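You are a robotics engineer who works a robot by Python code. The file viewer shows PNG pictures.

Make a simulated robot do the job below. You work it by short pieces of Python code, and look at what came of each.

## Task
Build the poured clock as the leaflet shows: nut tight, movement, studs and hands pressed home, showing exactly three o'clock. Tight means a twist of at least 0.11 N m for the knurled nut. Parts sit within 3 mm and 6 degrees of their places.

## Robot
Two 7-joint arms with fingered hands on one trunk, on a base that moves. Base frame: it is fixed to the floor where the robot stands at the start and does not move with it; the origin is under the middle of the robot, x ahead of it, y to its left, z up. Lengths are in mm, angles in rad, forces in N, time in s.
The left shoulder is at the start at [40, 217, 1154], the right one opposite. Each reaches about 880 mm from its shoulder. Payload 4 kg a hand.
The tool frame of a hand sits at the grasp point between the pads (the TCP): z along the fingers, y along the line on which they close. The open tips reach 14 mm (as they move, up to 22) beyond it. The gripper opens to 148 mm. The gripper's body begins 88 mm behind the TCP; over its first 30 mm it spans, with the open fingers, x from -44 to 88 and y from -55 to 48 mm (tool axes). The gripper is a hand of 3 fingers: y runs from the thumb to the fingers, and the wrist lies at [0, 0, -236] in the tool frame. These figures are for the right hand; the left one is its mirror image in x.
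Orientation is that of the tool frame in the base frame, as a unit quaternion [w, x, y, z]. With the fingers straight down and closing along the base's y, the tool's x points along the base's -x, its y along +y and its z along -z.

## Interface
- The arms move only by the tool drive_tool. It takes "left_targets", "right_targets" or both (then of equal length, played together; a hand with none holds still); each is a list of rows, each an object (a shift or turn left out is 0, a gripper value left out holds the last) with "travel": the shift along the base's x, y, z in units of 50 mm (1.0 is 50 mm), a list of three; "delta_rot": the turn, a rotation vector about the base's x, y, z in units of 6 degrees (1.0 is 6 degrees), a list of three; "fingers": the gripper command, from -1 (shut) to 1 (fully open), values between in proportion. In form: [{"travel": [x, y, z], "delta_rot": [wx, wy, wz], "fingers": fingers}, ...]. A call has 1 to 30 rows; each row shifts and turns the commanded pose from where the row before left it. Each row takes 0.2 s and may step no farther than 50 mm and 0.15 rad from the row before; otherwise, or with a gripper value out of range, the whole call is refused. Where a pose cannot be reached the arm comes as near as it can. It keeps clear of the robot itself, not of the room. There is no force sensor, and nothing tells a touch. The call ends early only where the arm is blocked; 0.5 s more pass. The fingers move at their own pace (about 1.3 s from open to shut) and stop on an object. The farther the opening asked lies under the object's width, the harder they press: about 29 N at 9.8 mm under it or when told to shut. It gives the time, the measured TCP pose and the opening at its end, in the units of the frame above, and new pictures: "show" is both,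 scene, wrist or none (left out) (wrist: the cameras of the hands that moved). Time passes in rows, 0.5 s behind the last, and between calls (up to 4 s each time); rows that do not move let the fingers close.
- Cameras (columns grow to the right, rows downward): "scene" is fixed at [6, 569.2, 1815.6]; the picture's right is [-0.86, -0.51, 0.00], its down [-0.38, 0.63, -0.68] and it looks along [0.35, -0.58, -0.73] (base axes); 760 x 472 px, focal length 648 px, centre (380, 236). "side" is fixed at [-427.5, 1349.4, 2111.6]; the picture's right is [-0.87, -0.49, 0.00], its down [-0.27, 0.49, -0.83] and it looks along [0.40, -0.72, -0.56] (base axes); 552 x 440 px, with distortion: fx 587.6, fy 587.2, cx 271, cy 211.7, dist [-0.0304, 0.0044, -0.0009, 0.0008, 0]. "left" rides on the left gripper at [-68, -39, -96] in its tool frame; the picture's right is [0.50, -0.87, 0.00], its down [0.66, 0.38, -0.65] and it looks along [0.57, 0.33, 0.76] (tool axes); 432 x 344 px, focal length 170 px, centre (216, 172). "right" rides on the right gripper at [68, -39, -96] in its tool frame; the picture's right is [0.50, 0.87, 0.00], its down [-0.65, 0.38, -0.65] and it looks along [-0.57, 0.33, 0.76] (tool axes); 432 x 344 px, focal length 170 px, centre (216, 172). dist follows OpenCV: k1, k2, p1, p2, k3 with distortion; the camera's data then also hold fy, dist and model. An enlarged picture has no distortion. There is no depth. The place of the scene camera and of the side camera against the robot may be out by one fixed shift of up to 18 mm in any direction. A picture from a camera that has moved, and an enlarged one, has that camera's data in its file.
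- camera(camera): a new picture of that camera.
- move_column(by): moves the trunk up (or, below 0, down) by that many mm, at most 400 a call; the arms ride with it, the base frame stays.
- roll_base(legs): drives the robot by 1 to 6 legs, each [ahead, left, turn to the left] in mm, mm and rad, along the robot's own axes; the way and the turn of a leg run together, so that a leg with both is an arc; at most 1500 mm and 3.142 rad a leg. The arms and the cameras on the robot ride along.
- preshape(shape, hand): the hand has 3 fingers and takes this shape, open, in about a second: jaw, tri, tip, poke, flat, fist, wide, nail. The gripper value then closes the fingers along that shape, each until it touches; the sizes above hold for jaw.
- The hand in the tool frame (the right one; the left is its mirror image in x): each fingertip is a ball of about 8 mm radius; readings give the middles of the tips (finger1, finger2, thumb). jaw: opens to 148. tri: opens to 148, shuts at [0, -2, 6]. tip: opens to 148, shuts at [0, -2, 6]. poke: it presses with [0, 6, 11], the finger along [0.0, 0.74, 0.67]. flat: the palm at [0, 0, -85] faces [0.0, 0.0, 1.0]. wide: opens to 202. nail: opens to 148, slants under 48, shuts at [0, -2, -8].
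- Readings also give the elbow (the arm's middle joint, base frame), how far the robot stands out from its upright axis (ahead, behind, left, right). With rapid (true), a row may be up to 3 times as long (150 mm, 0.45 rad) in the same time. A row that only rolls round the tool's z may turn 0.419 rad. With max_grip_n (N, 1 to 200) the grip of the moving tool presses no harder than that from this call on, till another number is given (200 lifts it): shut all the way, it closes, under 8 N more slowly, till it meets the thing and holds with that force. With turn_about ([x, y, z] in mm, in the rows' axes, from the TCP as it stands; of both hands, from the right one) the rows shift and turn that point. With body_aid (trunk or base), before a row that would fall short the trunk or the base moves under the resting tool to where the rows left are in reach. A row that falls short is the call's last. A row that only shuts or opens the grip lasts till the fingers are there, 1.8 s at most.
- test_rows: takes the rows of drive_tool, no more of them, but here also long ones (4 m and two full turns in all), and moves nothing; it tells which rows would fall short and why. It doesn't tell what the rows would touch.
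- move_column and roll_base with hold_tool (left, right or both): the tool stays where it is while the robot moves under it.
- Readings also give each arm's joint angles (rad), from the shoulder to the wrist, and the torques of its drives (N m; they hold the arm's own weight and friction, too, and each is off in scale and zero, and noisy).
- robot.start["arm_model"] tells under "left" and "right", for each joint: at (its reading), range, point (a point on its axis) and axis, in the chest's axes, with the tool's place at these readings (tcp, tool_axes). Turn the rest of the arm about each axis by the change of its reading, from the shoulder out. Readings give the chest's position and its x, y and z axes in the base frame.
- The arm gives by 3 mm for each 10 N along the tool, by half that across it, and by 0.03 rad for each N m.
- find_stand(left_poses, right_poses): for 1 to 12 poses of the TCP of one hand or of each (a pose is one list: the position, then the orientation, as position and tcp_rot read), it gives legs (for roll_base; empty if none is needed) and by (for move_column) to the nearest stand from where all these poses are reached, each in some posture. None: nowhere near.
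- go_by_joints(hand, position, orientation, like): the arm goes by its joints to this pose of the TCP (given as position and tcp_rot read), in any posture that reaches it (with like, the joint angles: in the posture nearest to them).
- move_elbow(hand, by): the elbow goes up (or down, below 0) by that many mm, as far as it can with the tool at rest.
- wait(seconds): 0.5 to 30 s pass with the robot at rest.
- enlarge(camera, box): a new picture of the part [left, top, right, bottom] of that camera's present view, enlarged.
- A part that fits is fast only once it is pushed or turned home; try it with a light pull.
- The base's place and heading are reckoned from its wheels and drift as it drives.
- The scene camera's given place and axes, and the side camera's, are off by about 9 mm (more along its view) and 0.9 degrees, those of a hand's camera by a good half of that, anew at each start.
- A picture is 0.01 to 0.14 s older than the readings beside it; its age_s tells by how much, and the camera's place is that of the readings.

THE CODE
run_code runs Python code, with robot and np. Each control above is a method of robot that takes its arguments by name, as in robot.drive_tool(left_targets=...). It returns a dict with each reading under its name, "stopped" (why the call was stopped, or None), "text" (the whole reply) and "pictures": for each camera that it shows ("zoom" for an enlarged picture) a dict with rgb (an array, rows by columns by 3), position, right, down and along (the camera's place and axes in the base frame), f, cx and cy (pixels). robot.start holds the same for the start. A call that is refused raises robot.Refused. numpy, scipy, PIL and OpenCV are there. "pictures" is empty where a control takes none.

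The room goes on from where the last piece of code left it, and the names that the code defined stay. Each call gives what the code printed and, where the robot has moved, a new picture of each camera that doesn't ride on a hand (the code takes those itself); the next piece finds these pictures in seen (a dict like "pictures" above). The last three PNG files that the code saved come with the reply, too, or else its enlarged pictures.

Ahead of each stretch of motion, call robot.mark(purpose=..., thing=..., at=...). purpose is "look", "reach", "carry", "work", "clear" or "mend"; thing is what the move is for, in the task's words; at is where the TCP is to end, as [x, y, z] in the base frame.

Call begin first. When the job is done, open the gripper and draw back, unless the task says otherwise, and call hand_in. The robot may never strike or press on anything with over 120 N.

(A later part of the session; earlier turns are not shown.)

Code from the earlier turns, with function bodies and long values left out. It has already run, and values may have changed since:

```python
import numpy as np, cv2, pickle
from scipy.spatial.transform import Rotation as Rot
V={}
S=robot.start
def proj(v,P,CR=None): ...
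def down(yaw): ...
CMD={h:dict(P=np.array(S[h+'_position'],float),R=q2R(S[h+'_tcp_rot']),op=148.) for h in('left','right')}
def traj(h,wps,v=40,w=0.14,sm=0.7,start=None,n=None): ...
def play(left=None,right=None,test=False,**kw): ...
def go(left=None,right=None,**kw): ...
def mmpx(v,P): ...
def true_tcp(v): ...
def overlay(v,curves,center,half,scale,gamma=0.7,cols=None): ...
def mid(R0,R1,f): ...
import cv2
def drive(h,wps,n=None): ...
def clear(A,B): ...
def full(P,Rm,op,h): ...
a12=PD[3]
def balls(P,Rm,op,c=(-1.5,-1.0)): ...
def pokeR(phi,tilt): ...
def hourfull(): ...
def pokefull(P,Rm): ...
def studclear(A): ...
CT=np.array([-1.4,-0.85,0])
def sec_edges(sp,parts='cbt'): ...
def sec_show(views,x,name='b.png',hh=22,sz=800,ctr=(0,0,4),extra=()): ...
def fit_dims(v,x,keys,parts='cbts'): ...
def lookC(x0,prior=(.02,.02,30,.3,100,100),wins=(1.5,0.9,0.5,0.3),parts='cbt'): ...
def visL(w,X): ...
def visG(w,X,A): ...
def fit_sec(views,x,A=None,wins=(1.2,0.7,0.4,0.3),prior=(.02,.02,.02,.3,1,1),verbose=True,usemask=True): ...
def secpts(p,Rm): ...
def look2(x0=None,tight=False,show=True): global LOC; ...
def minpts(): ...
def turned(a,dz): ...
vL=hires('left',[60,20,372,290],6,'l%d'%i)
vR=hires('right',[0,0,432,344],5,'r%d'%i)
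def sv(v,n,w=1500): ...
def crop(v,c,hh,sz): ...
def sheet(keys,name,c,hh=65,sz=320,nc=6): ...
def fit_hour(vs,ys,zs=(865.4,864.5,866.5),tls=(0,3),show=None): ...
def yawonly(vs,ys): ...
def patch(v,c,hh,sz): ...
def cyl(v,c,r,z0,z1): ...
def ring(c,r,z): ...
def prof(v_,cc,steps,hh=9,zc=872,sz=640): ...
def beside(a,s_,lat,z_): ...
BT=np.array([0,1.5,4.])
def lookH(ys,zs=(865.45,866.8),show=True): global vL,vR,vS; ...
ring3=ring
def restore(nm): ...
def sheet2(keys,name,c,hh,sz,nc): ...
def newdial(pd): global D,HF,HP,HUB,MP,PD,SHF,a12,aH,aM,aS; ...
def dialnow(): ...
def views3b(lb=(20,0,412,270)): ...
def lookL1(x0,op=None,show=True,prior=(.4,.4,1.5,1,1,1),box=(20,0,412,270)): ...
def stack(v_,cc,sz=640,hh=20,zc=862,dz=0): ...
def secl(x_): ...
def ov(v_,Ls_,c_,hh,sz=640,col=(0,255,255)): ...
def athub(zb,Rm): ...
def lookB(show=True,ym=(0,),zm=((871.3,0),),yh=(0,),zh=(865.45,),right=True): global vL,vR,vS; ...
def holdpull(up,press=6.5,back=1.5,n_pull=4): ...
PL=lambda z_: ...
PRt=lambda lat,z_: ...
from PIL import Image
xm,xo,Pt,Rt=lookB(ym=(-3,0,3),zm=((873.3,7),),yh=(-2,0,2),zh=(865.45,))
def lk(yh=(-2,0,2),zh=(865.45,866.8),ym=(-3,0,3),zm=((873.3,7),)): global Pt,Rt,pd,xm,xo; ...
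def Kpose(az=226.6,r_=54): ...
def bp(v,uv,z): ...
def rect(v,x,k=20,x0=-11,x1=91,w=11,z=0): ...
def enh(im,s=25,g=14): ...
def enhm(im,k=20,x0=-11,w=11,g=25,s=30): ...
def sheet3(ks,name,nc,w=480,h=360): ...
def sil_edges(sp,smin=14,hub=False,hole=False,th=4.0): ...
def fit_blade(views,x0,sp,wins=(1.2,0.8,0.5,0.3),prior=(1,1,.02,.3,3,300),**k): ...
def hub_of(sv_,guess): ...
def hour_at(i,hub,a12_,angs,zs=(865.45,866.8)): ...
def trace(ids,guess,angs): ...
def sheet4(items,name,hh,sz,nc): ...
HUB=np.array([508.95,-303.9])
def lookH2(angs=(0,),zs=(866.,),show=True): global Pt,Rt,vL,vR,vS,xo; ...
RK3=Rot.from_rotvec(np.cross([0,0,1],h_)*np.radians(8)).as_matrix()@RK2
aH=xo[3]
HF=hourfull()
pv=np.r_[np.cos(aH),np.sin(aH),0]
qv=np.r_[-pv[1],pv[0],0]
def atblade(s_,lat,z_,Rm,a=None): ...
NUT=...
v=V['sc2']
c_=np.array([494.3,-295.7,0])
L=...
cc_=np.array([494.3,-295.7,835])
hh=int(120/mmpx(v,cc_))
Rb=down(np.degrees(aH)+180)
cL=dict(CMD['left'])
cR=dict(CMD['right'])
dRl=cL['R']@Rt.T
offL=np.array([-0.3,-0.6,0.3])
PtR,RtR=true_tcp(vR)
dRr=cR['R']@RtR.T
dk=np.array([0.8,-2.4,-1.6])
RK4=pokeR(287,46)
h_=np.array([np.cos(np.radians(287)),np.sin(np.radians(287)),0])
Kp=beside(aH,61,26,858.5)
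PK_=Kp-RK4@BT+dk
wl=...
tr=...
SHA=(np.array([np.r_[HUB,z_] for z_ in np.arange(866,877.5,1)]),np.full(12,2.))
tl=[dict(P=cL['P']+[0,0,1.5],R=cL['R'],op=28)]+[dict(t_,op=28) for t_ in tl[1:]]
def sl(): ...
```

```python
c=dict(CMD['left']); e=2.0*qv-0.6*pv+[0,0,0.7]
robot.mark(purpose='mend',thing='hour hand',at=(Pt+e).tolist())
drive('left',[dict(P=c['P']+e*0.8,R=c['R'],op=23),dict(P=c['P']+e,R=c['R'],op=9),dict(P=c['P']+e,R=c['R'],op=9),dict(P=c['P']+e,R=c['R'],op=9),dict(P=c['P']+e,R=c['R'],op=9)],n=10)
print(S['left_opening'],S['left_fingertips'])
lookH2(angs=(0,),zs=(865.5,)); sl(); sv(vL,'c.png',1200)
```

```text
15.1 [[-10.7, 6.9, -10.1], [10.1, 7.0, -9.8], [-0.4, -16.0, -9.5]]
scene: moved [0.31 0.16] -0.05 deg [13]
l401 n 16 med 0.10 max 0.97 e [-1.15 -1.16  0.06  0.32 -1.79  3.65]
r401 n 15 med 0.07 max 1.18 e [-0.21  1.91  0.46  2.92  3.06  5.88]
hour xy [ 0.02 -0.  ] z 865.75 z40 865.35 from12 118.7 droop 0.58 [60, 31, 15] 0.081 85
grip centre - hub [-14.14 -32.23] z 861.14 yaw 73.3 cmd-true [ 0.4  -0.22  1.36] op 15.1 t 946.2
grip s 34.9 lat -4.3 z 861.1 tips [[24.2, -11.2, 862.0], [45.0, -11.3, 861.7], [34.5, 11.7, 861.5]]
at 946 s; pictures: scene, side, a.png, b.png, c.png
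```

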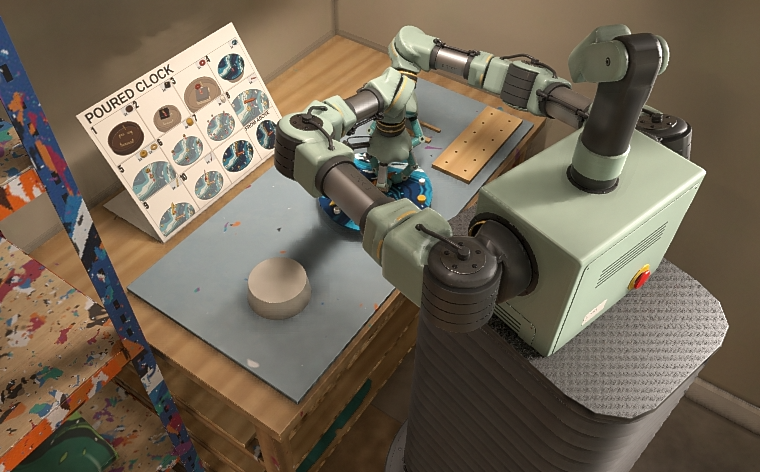

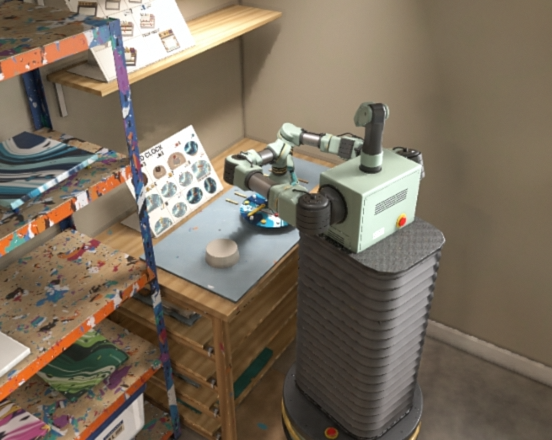

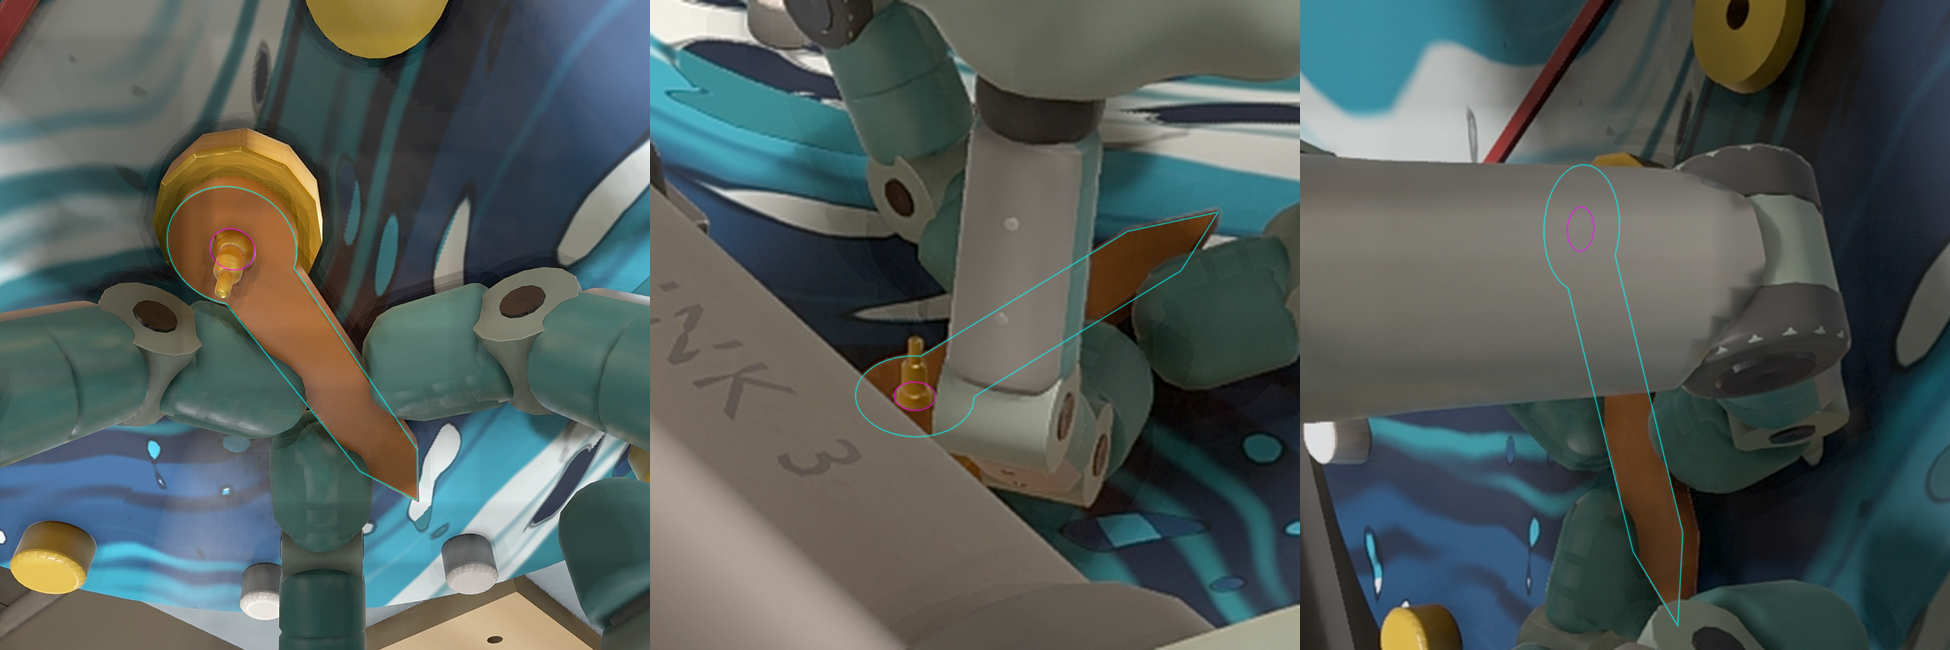

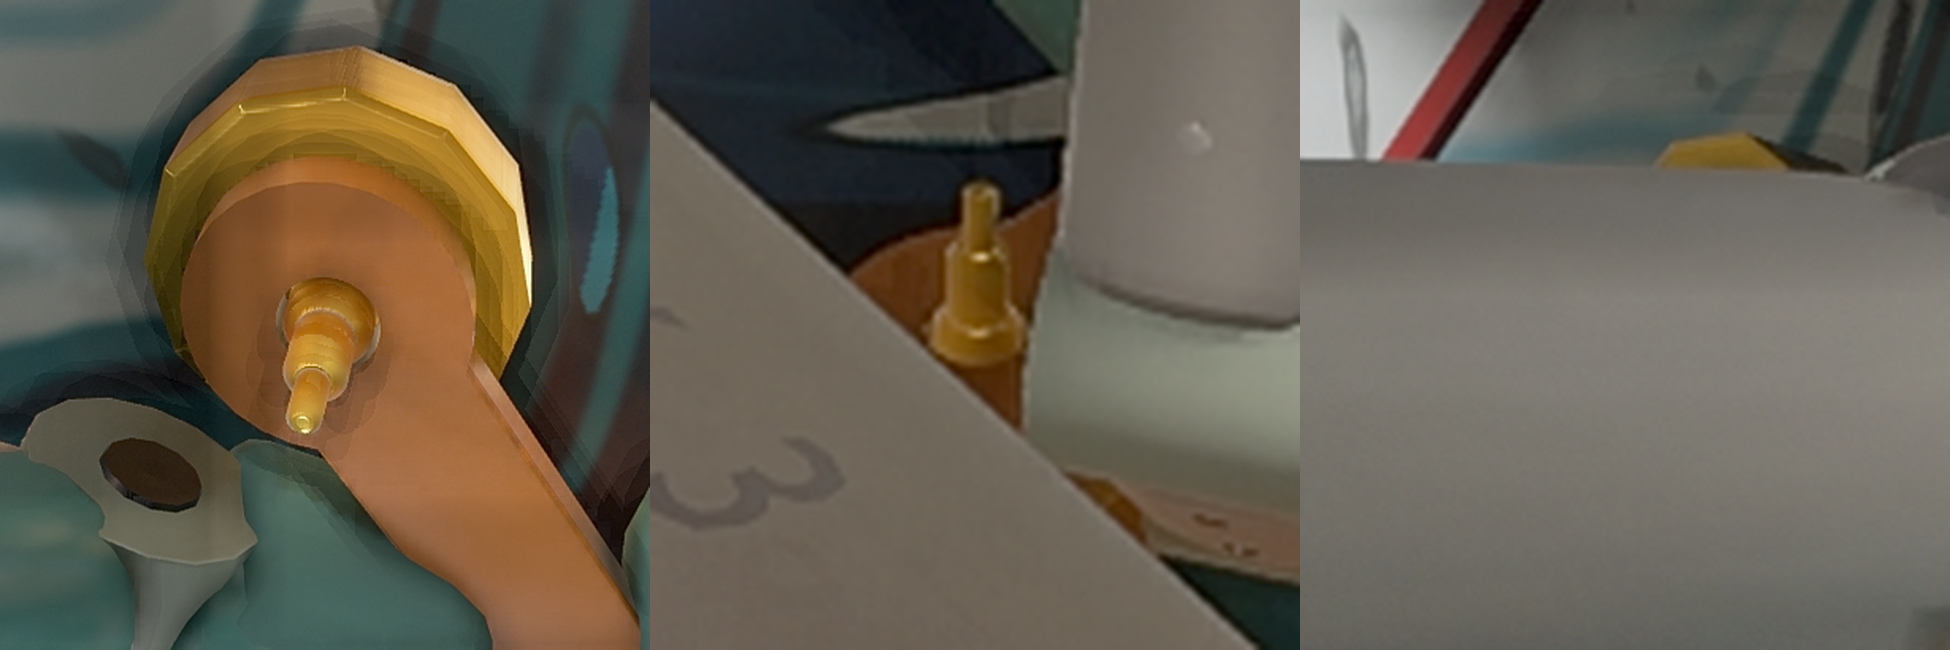

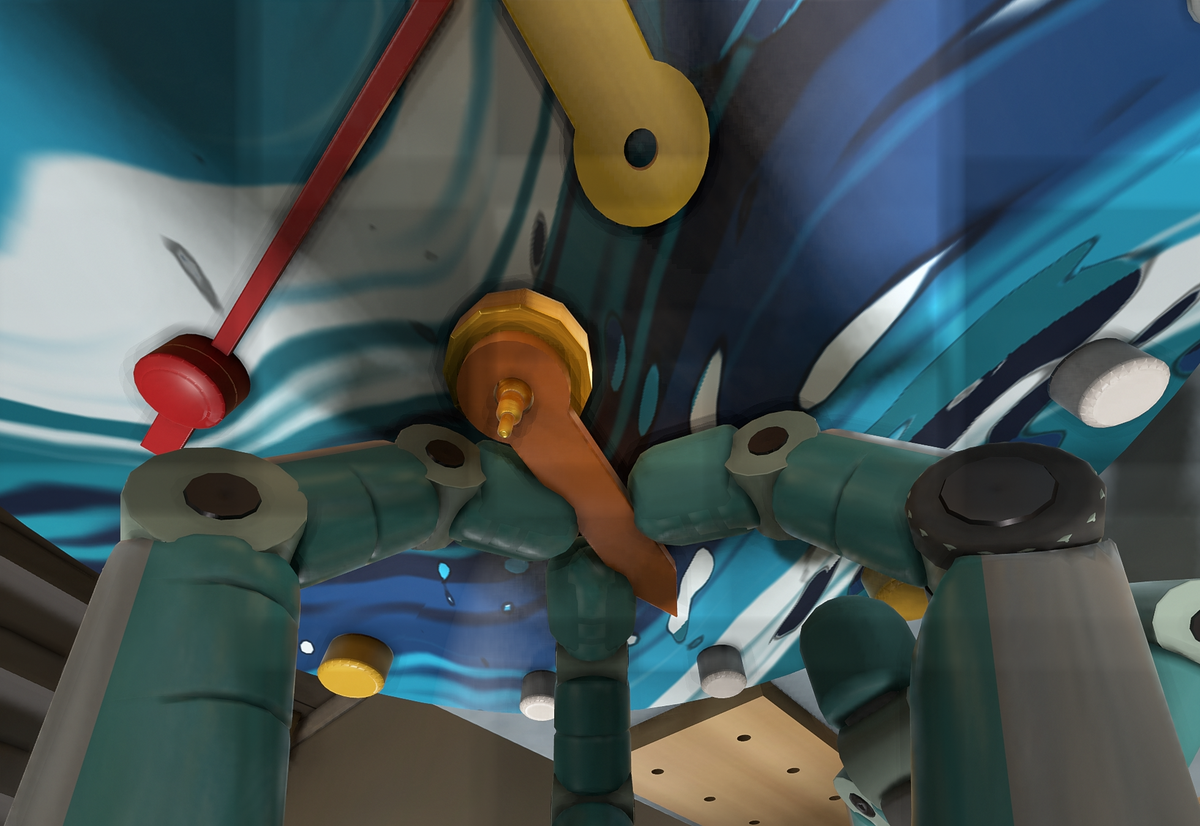

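```python
PtR,RtR=true_tcp(vR); cR=dict(CMD['right']); cL=dict(CMD['left']); print('dk',cR['P']-PtR); dk=(cR['P']-PtR+np.array([0.8,-2.4,-1.6]))/2
PK_=Kp-RK4@BT+dk
press,up=8.0,6.3
pr=[dict(P=PK_+h_*a_+[0,0,z_],R=RK4,op=148.) for a_,z_ in ((14,13.5),(7,7.5),(2.5,3),(0.5,0.5),(0.4,-2.3),(1.1,-5.3),(1.7,-press))]
print([round(studclear(pokefull(t_['P']-dk,t_['R'])),1) for t_ in pr],[round(clear(full(Pt+Rt@CT,Rt,15,'left'),pokefull(t_['P']-dk,t_['R'])),1) for t_ in pr])
pl=[cL['P']]*len(pr)
for u in (0.25,0.5,0.75,1,1,1): pr.append(pr[-1]); pl.append(cL['P']+[0,0,up*u])
for a_,z_,b_ in ((1.0,-4,0.6),(0.4,0.5,1.2),(3,6,1.2),(12,14,1.2),(26,23,1.2),(40,31,1.2),(48,35,1.2)): pr.append(dict(P=PK_+h_*a_+[0,0,z_],R=RK4,op=148.)); pl.append(cL['P']+[0,0,up-b_])
robot.mark(purpose='mend',thing='hour hand',at=(Pt+[0,0,up-1]).tolist())
go(left=[dict(P=p_,R=cL['R'],op=9) for p_ in pl],right=pr)
print('t',S['t'],'op',S['left_opening'],S['left_fingertips'])
lookH2(angs=(-2,0,2),zs=(865.5,868,870.5)); sl(); sv(vL,'c.png',1200)
```

```text
dk [ 1.72 -2.64 -2.11]
[np.float64(11.6), np.float64(13.7), np.float64(8.3), np.float64(5.7), np.float64(4.6), np.float64(4.1), np.float64(2.0)] [np.float64(7.4), np.float64(4.8), np.float64(4.1), np.float64(4.2), np.float64(5.9), np.float64(8.4), np.float64(9.6)]
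t 950.8 op 7.6 [[-9.0, 6.4, -7.6], [9.4, 4.7, -8.8], [0.1, -12.1, -9.4]]
scene: moved [-0.11  1.85] 0.63 deg [15]
dial [ 508.47 -301.69] 12.62 hub [ 508.84 -302.05]
l403 n 17 med 0.08 max 1.25 e [-0.19 -0.8   0.03 -2.08 -0.41 -1.7 ]
r403 n 17 med 0.10 max 1.94 e [-1.5   2.15 -0.38  0.53  2.08  0.51]
hour xy [ 0.04 -0.36] z 866.23 z40 865.02 from12 119.7 droop 1.74 [45, 10, 15] 0.050 62
grip centre - hub [-13.53 -33.3 ] z 868.63 yaw 73.1 cmd-true [-0.09 -0.97 -1.03] op 7.6 t 950.8
grip s 35.5 lat -3.3 z 868.6 tips [[26.5, -9.7, 867.0], [44.9, -8.0, 868.2], [35.5, 8.8, 868.9]]
at 951 s; pictures: scene, side, a.png, b.png, c.png
```

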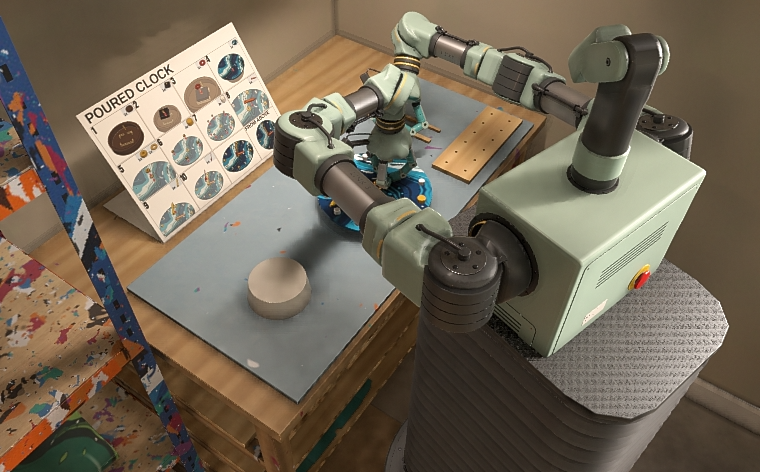

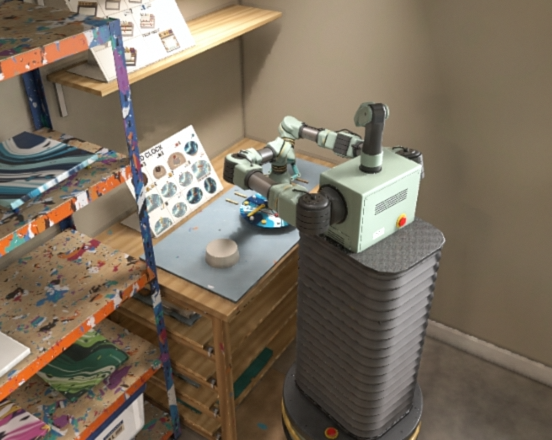

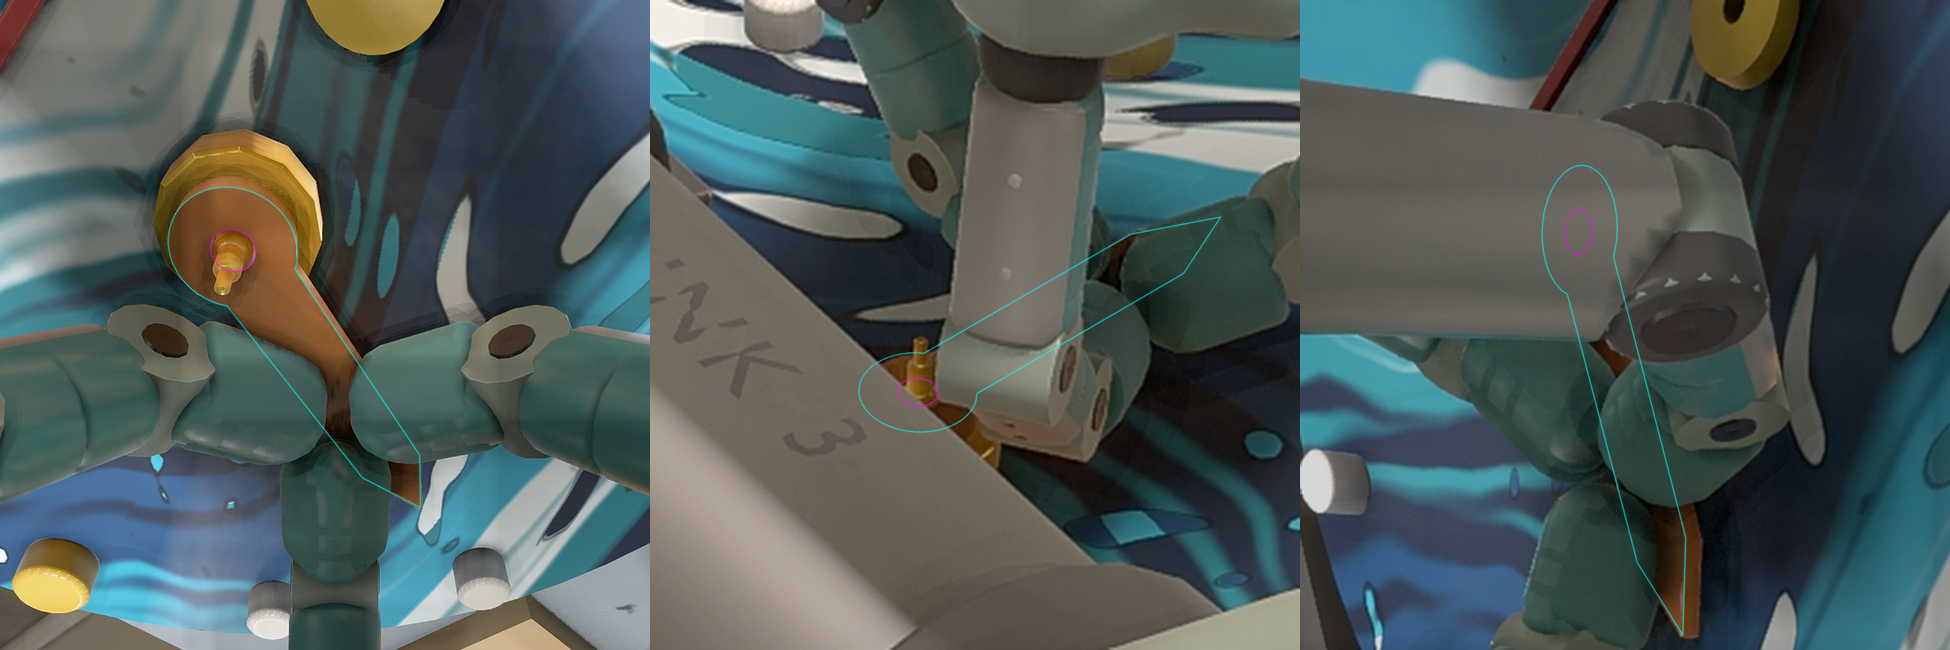

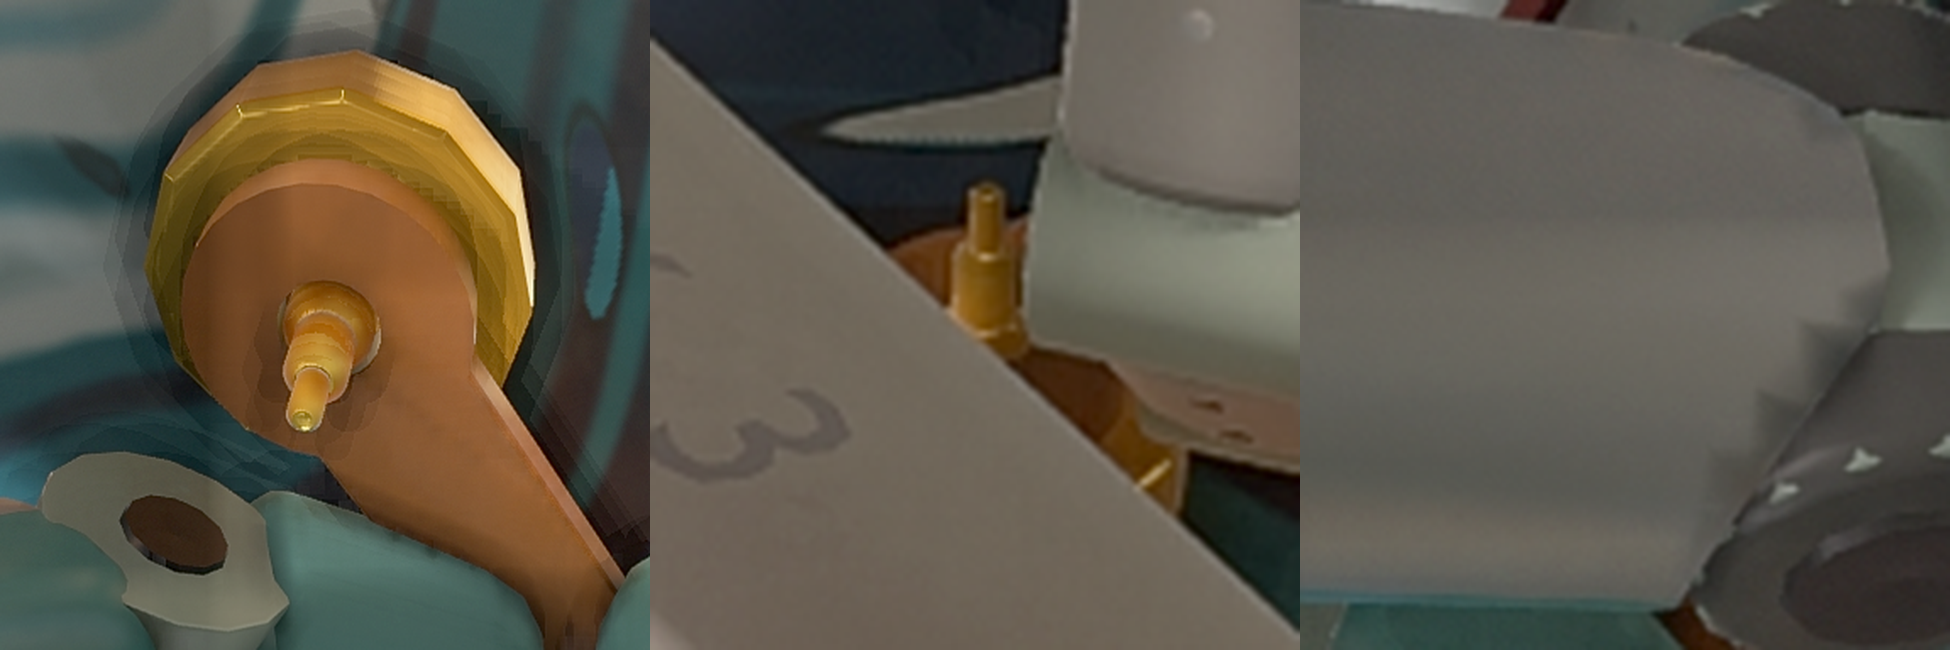

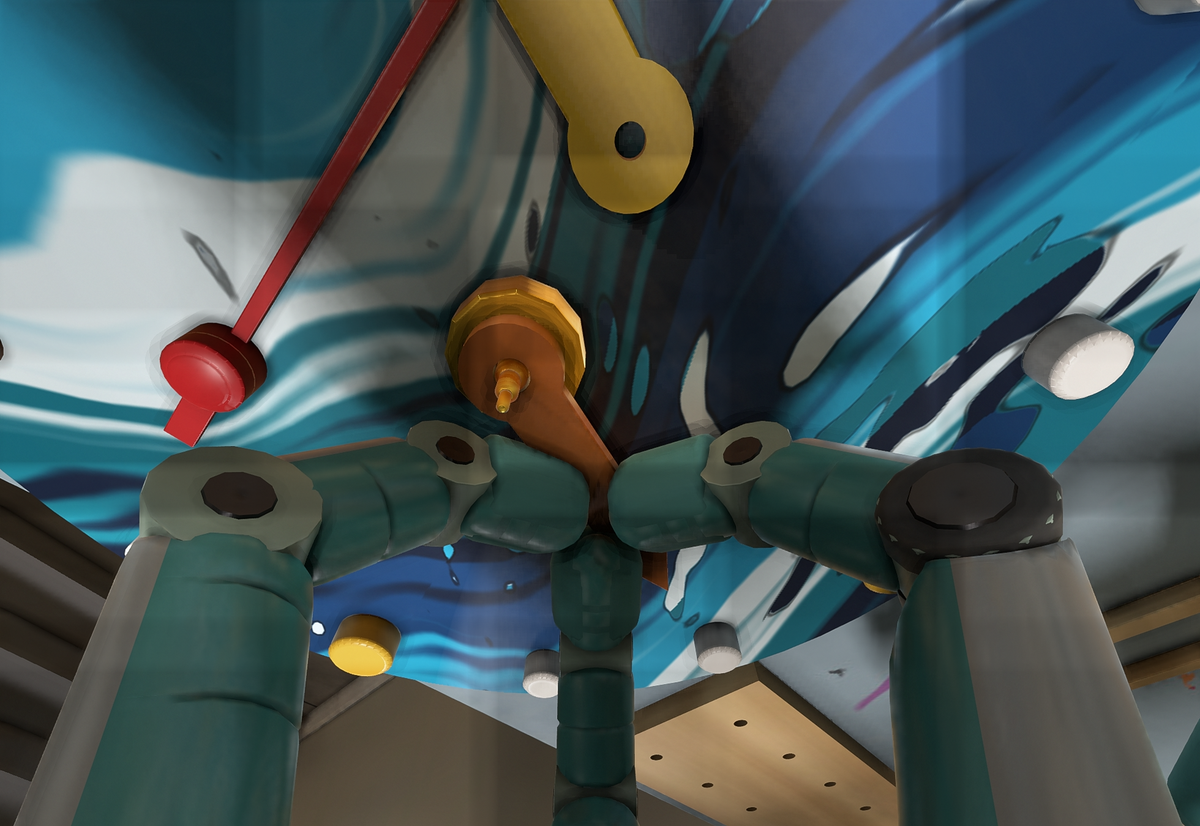

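```python
aH=a12-np.radians(118.9); HF=hourfull(); pv=np.r_[np.cos(aH),np.sin(aH),0]; qv=np.r_[-pv[1],pv[0],0]
NUT=(np.array([np.r_[HUB+12.3*np.array([np.cos(a),np.sin(a)]),z_] for a in np.arange(0,6.28,0.1) for z_ in (859.9,857)]),np.zeros(126))
Rb=Rot.from_rotvec(qv*np.radians(3)).as_matrix()@down(np.degrees(aH)+180)
for op,s_,lat in ((27,33.5,-5.4),(18,32.5,-4.6),(10,32,-3.8),(2,32,-2.8)):
    A=full(atblade(s_,lat,859.6,Rb)+Rb@CT,Rb,op,'left'); B=balls(atblade(s_,lat,859.6,Rb),Rb,op); HB=(np.array([np.r_[HUB+9*np.array([np.cos(a),np.sin(a)]),z_] for a in np.arange(0,6.28,0.1) for z_ in (865.5,868)]),np.zeros(126))
    print(op,'nut %.1f hour %.1f hub %.1f'%(clear(A,NUT),clear(A,HF),clear(A,HB)),B[0][:,2].round(1))
c=dict(CMD['left']); dRl=c['R']@Rt.T; offL=np.array([0.45,-0.45,0.4])
P1=atblade(33.5,-5.4,859.6,Rb)+offL
robot.mark(purpose='mend',thing='hour hand',at=atblade(32,-3.8,859.6,Rb).tolist())
drive('left',[dict(P=c['P']+(P1-c['P'])*[u,u,w_],R=mid(c['R'],dRl@Rb,u),op=o) for u,w_,o in ((0.3,0,18),(0.7,0,27),(1,0.15,27),(1,0.5,27),(1,0.85,27),(1,1,27))],n=25)
lookH2(angs=(0,),zs=(865.5,866.8)); sl()
```

```text
27 nut 1.2 hour 2.2 hub 3.8 [858.6 860.6 859.6]
18 nut 0.4 hour -1.3 hub 2.2 [858.8 860.4 859.6]
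10 nut 0.2 hour -4.3 hub 0.8 [859.  860.2 859.6]
2 nut 0.5 hour -6.1 hub -0.2 [859.2 860.  859.6]
scene: moved [0.02 0.04] -0.03 deg [7]
l405 n 15 med 0.10 max 0.33 e [ 0.75 -0.41  0.38  0.28 -0.81 -2.33]
r405 n 17 med 0.09 max 1.68 e [-0.81  2.17  0.53  0.79  1.26 -0.08]
hour xy [ 0.14 -0.27] z 866.51 z40 865.49 from12 119.8 droop 1.46 [87, 22, 38] 0.056 123
grip centre - hub [-13.66 -30.85] z 859.30 yaw 73.6 cmd-true [-0.41 -0.31  0.7 ] op 27.0 t 952.3
grip s 33.3 lat -4.1 z 859.3 tips [[14.1, -15.9, 859.8], [52.5, -14.7, 856.8], [32.3, 16.9, 857.4]]
at 952 s; pictures: scene, side, a.png, b.png
```

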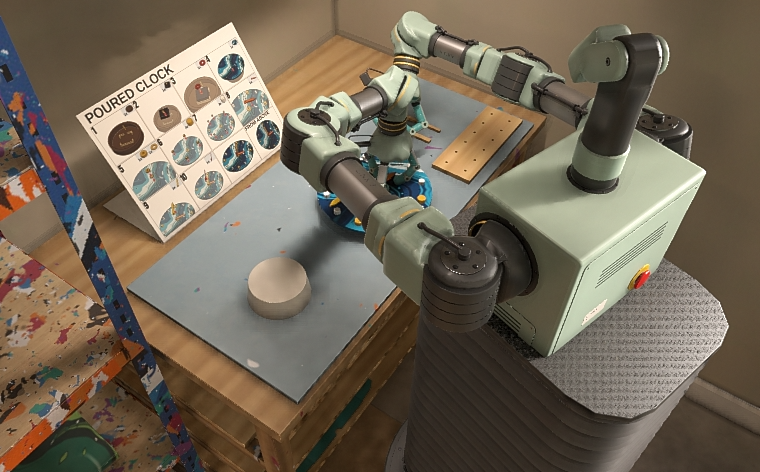

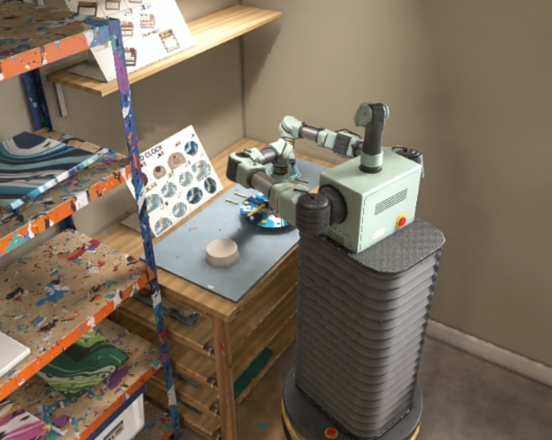

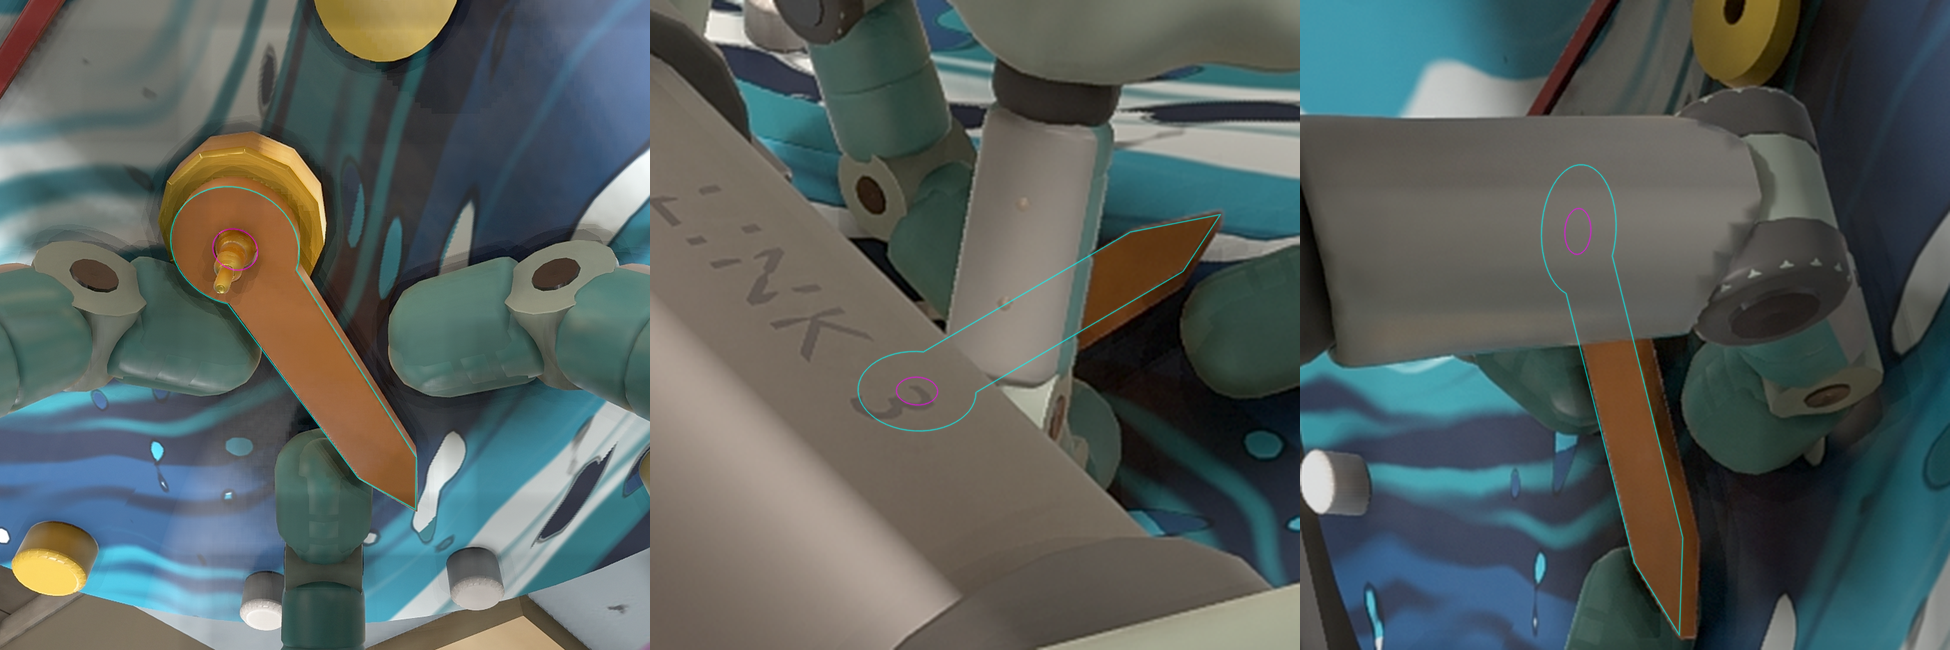

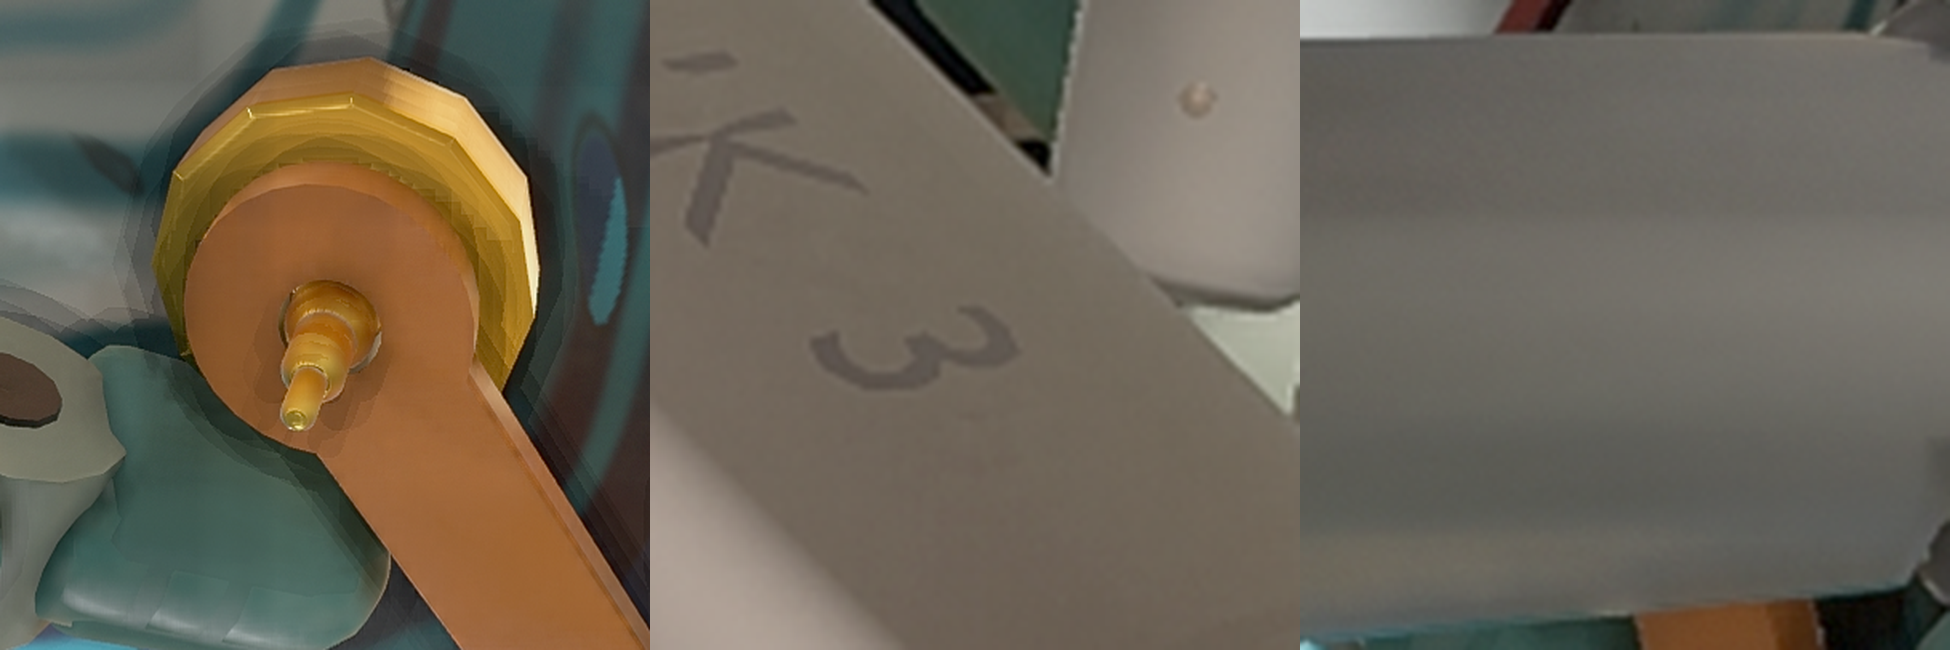

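```python
aH=xo[3]; HF=hourfull(); pv=np.r_[np.cos(aH),np.sin(aH),0]; qv=np.r_[-pv[1],pv[0],0]
c=dict(CMD['left']); e=-1.2*pv+0.1*qv+[0,0,0.1]
robot.mark(purpose='mend',thing='hour hand',at=(Pt+e).tolist())
drive('left',[dict(P=c['P']+e*0.3-0.5*qv,R=c['R'],op=21),dict(P=c['P']+e,R=c['R'],op=9),dict(P=c['P']+e,R=c['R'],op=9),dict(P=c['P']+e,R=c['R'],op=9)],n=25)
print(S['left_opening'],S['left_fingertips'])
lookH2(angs=(-2,0,2),zs=(865.5,868)); sl(); sv(vL,'c.png',1200)
```

```text
13.0 [[-7.0, 6.4, -12.7], [8.1, 6.0, -11.8], [1.0, -16.5, -9.1]]
scene: moved [0.01 0.1 ] -0.01 deg [6]
l407 n 16 med 0.12 max 1.06 e [-0.66 -0.04  0.58  1.38 -0.43  0.15]
r407 n 17 med 0.08 max 1.60 e [-0.84  2.18  0.51  0.9   0.99 -0.24]
hour xy [-0.43 -0.5 ] z 865.48 z40 865.23 from12 119.2 droop 0.36 [57, 12, 19] 0.044 77
grip centre - hub [-14.01 -29.84] z 859.66 yaw 73.6 cmd-true [ 0.36 -0.22  0.44] op 13.0 t 954.1
grip s 32.0 lat -4.7 z 859.7 tips [[25.2, -11.1, 863.5], [40.3, -10.6, 861.7], [32.9, 11.8, 859.4]]
at 954 s; pictures: scene, side, a.png, b.png, c.png
```

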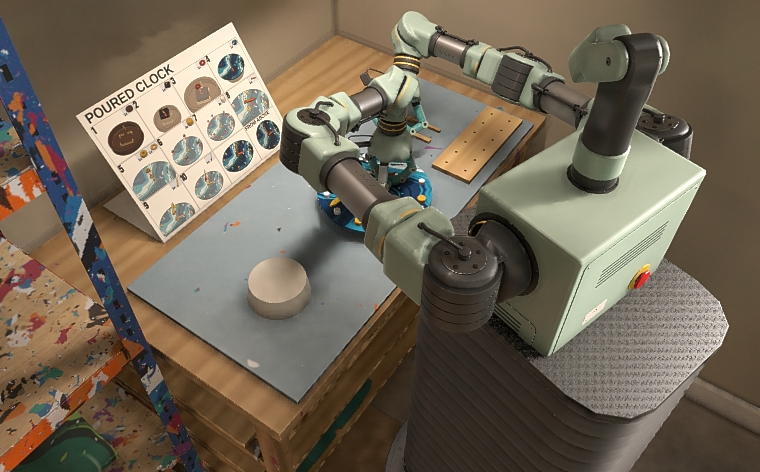

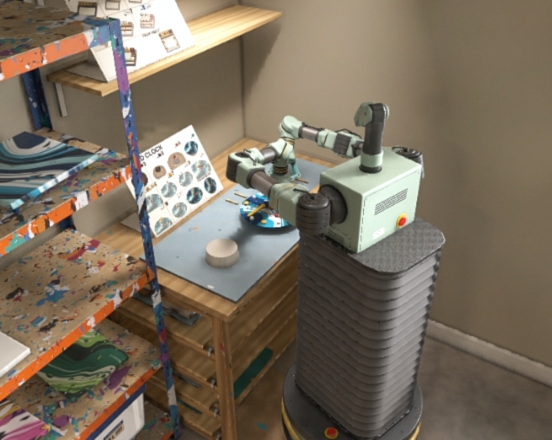

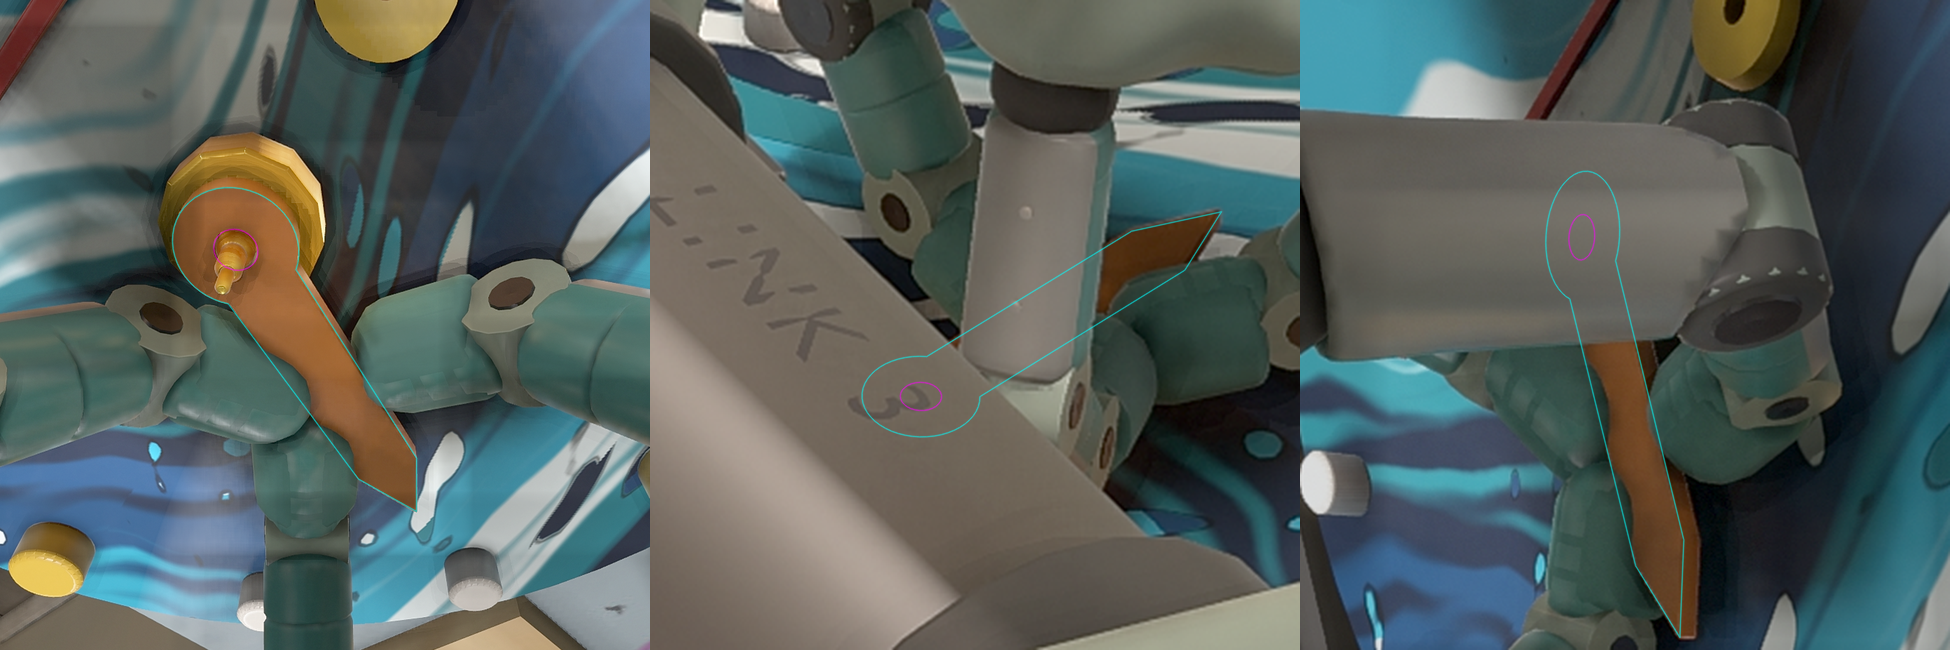

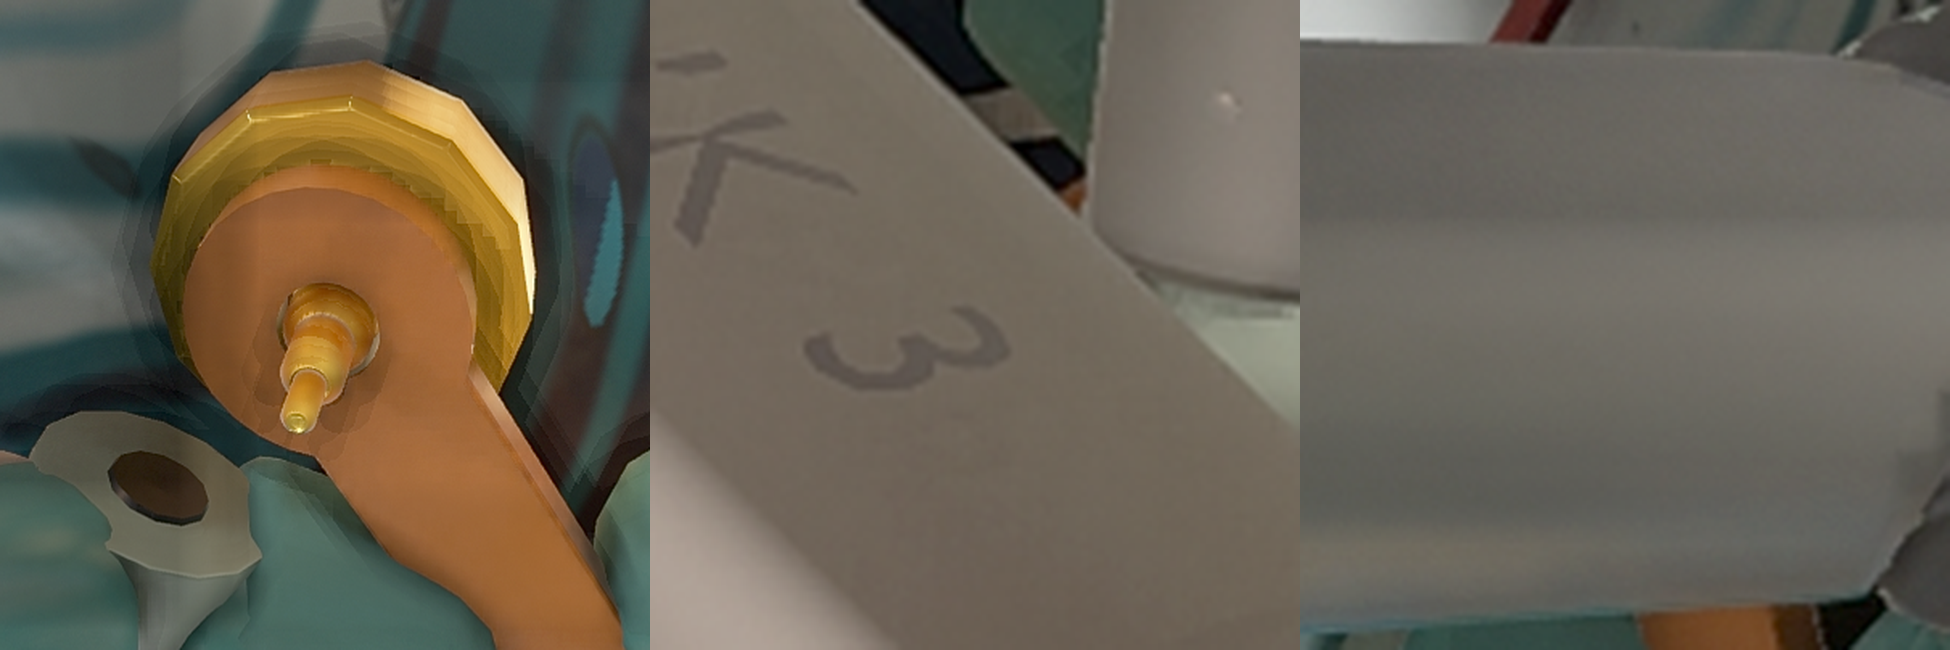

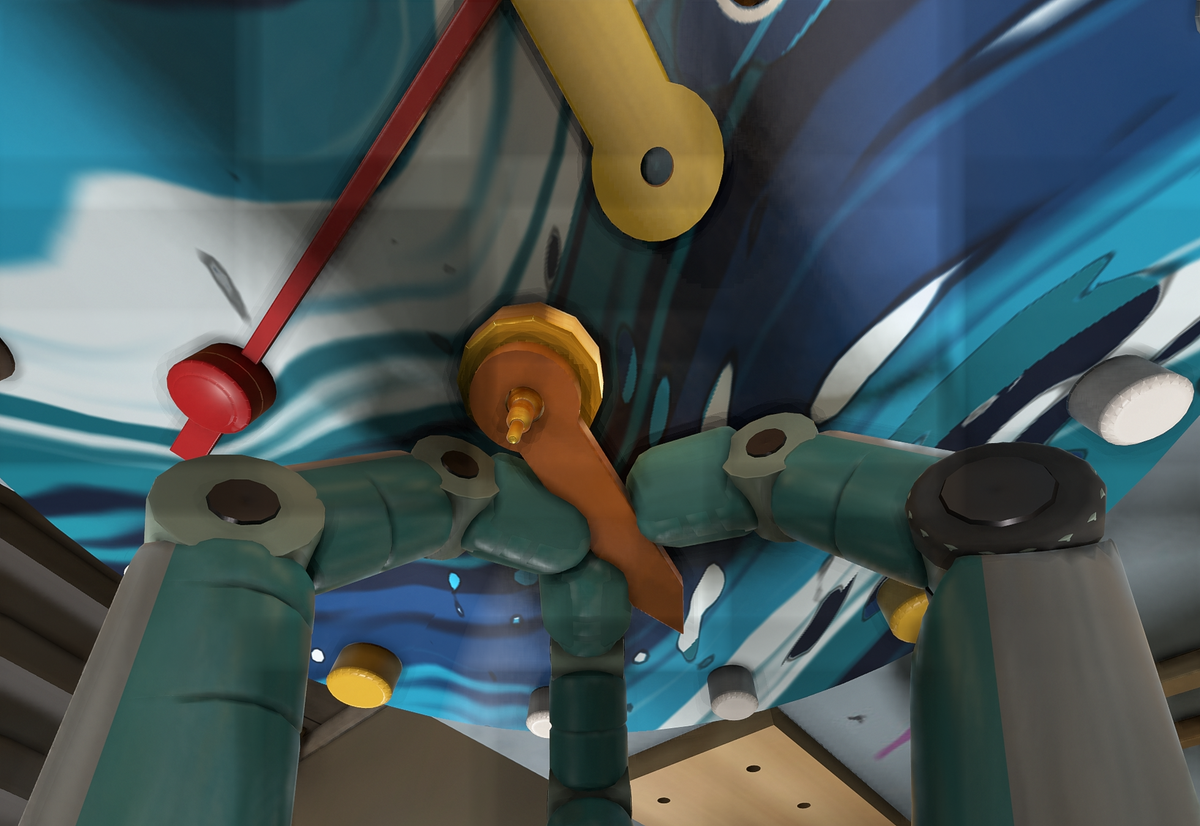

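```python
c=dict(CMD['left']); piv=Pt+Rt@(np.array(S['left_fingertips'][2])+CT+[0,0,-1.5]); off=c['P']-Pt
ws=[]
for u,o in ((0.25,11),(0.6,11),(0.9,11),(1,11),(1,9),(1,4),(1,4),(1,4)):
    Q=Rot.from_rotvec(pv*np.radians(9*u)).as_matrix(); ws.append(dict(P=piv+Q@(Pt-piv)+off+[0,0,-1.2*u]+0.8*u*qv,R=Q@c['R'],op=o))
Q=Rot.from_rotvec(pv*np.radians(9)).as_matrix(); print([(piv+Q@(Pt+Rt@(np.array(t_)+CT+[0,0,-1.5])-piv))[2].round(1) for t_ in S['left_fingertips']])
robot.mark(purpose='mend',thing='hour hand',at=(ws[-1]['P']-off).tolist())
go(left=ws)
print(S['left_opening'],S['left_fingertips'])
lookH2(angs=(-3,0,3),zs=(865.5,868,870)); sl(); sv(vL,'c.png',1200)
```

```text
[np.float64(859.9), np.float64(858.3), np.float64(859.4)]
4.3 [[-7.9, 4.7, -9.0], [7.8, 4.9, -9.4], [-0.1, -10.3, -8.4]]
scene: moved [-0.18  0.01] -0.10 deg [6]
few ['t28']
few []
hour xy [0.1  1.85] z 872.22 z40 869.44 from12 122.2 droop 3.98 [10, 11, 12] 0.088 22
grip centre - hub [-12.47 -28.42] z 857.39 yaw 73.8 cmd-true [-0.26 -1.95 -1.07] op 4.3 t 956.6
grip s 32.7 lat -1.7 z 857.4 tips [[25.1, -6.8, 856.7], [40.8, -6.1, 856.2], [32.0, 8.6, 858.0]]
at 976 s; pictures: scene, side, a.png, b.png, c.png
```

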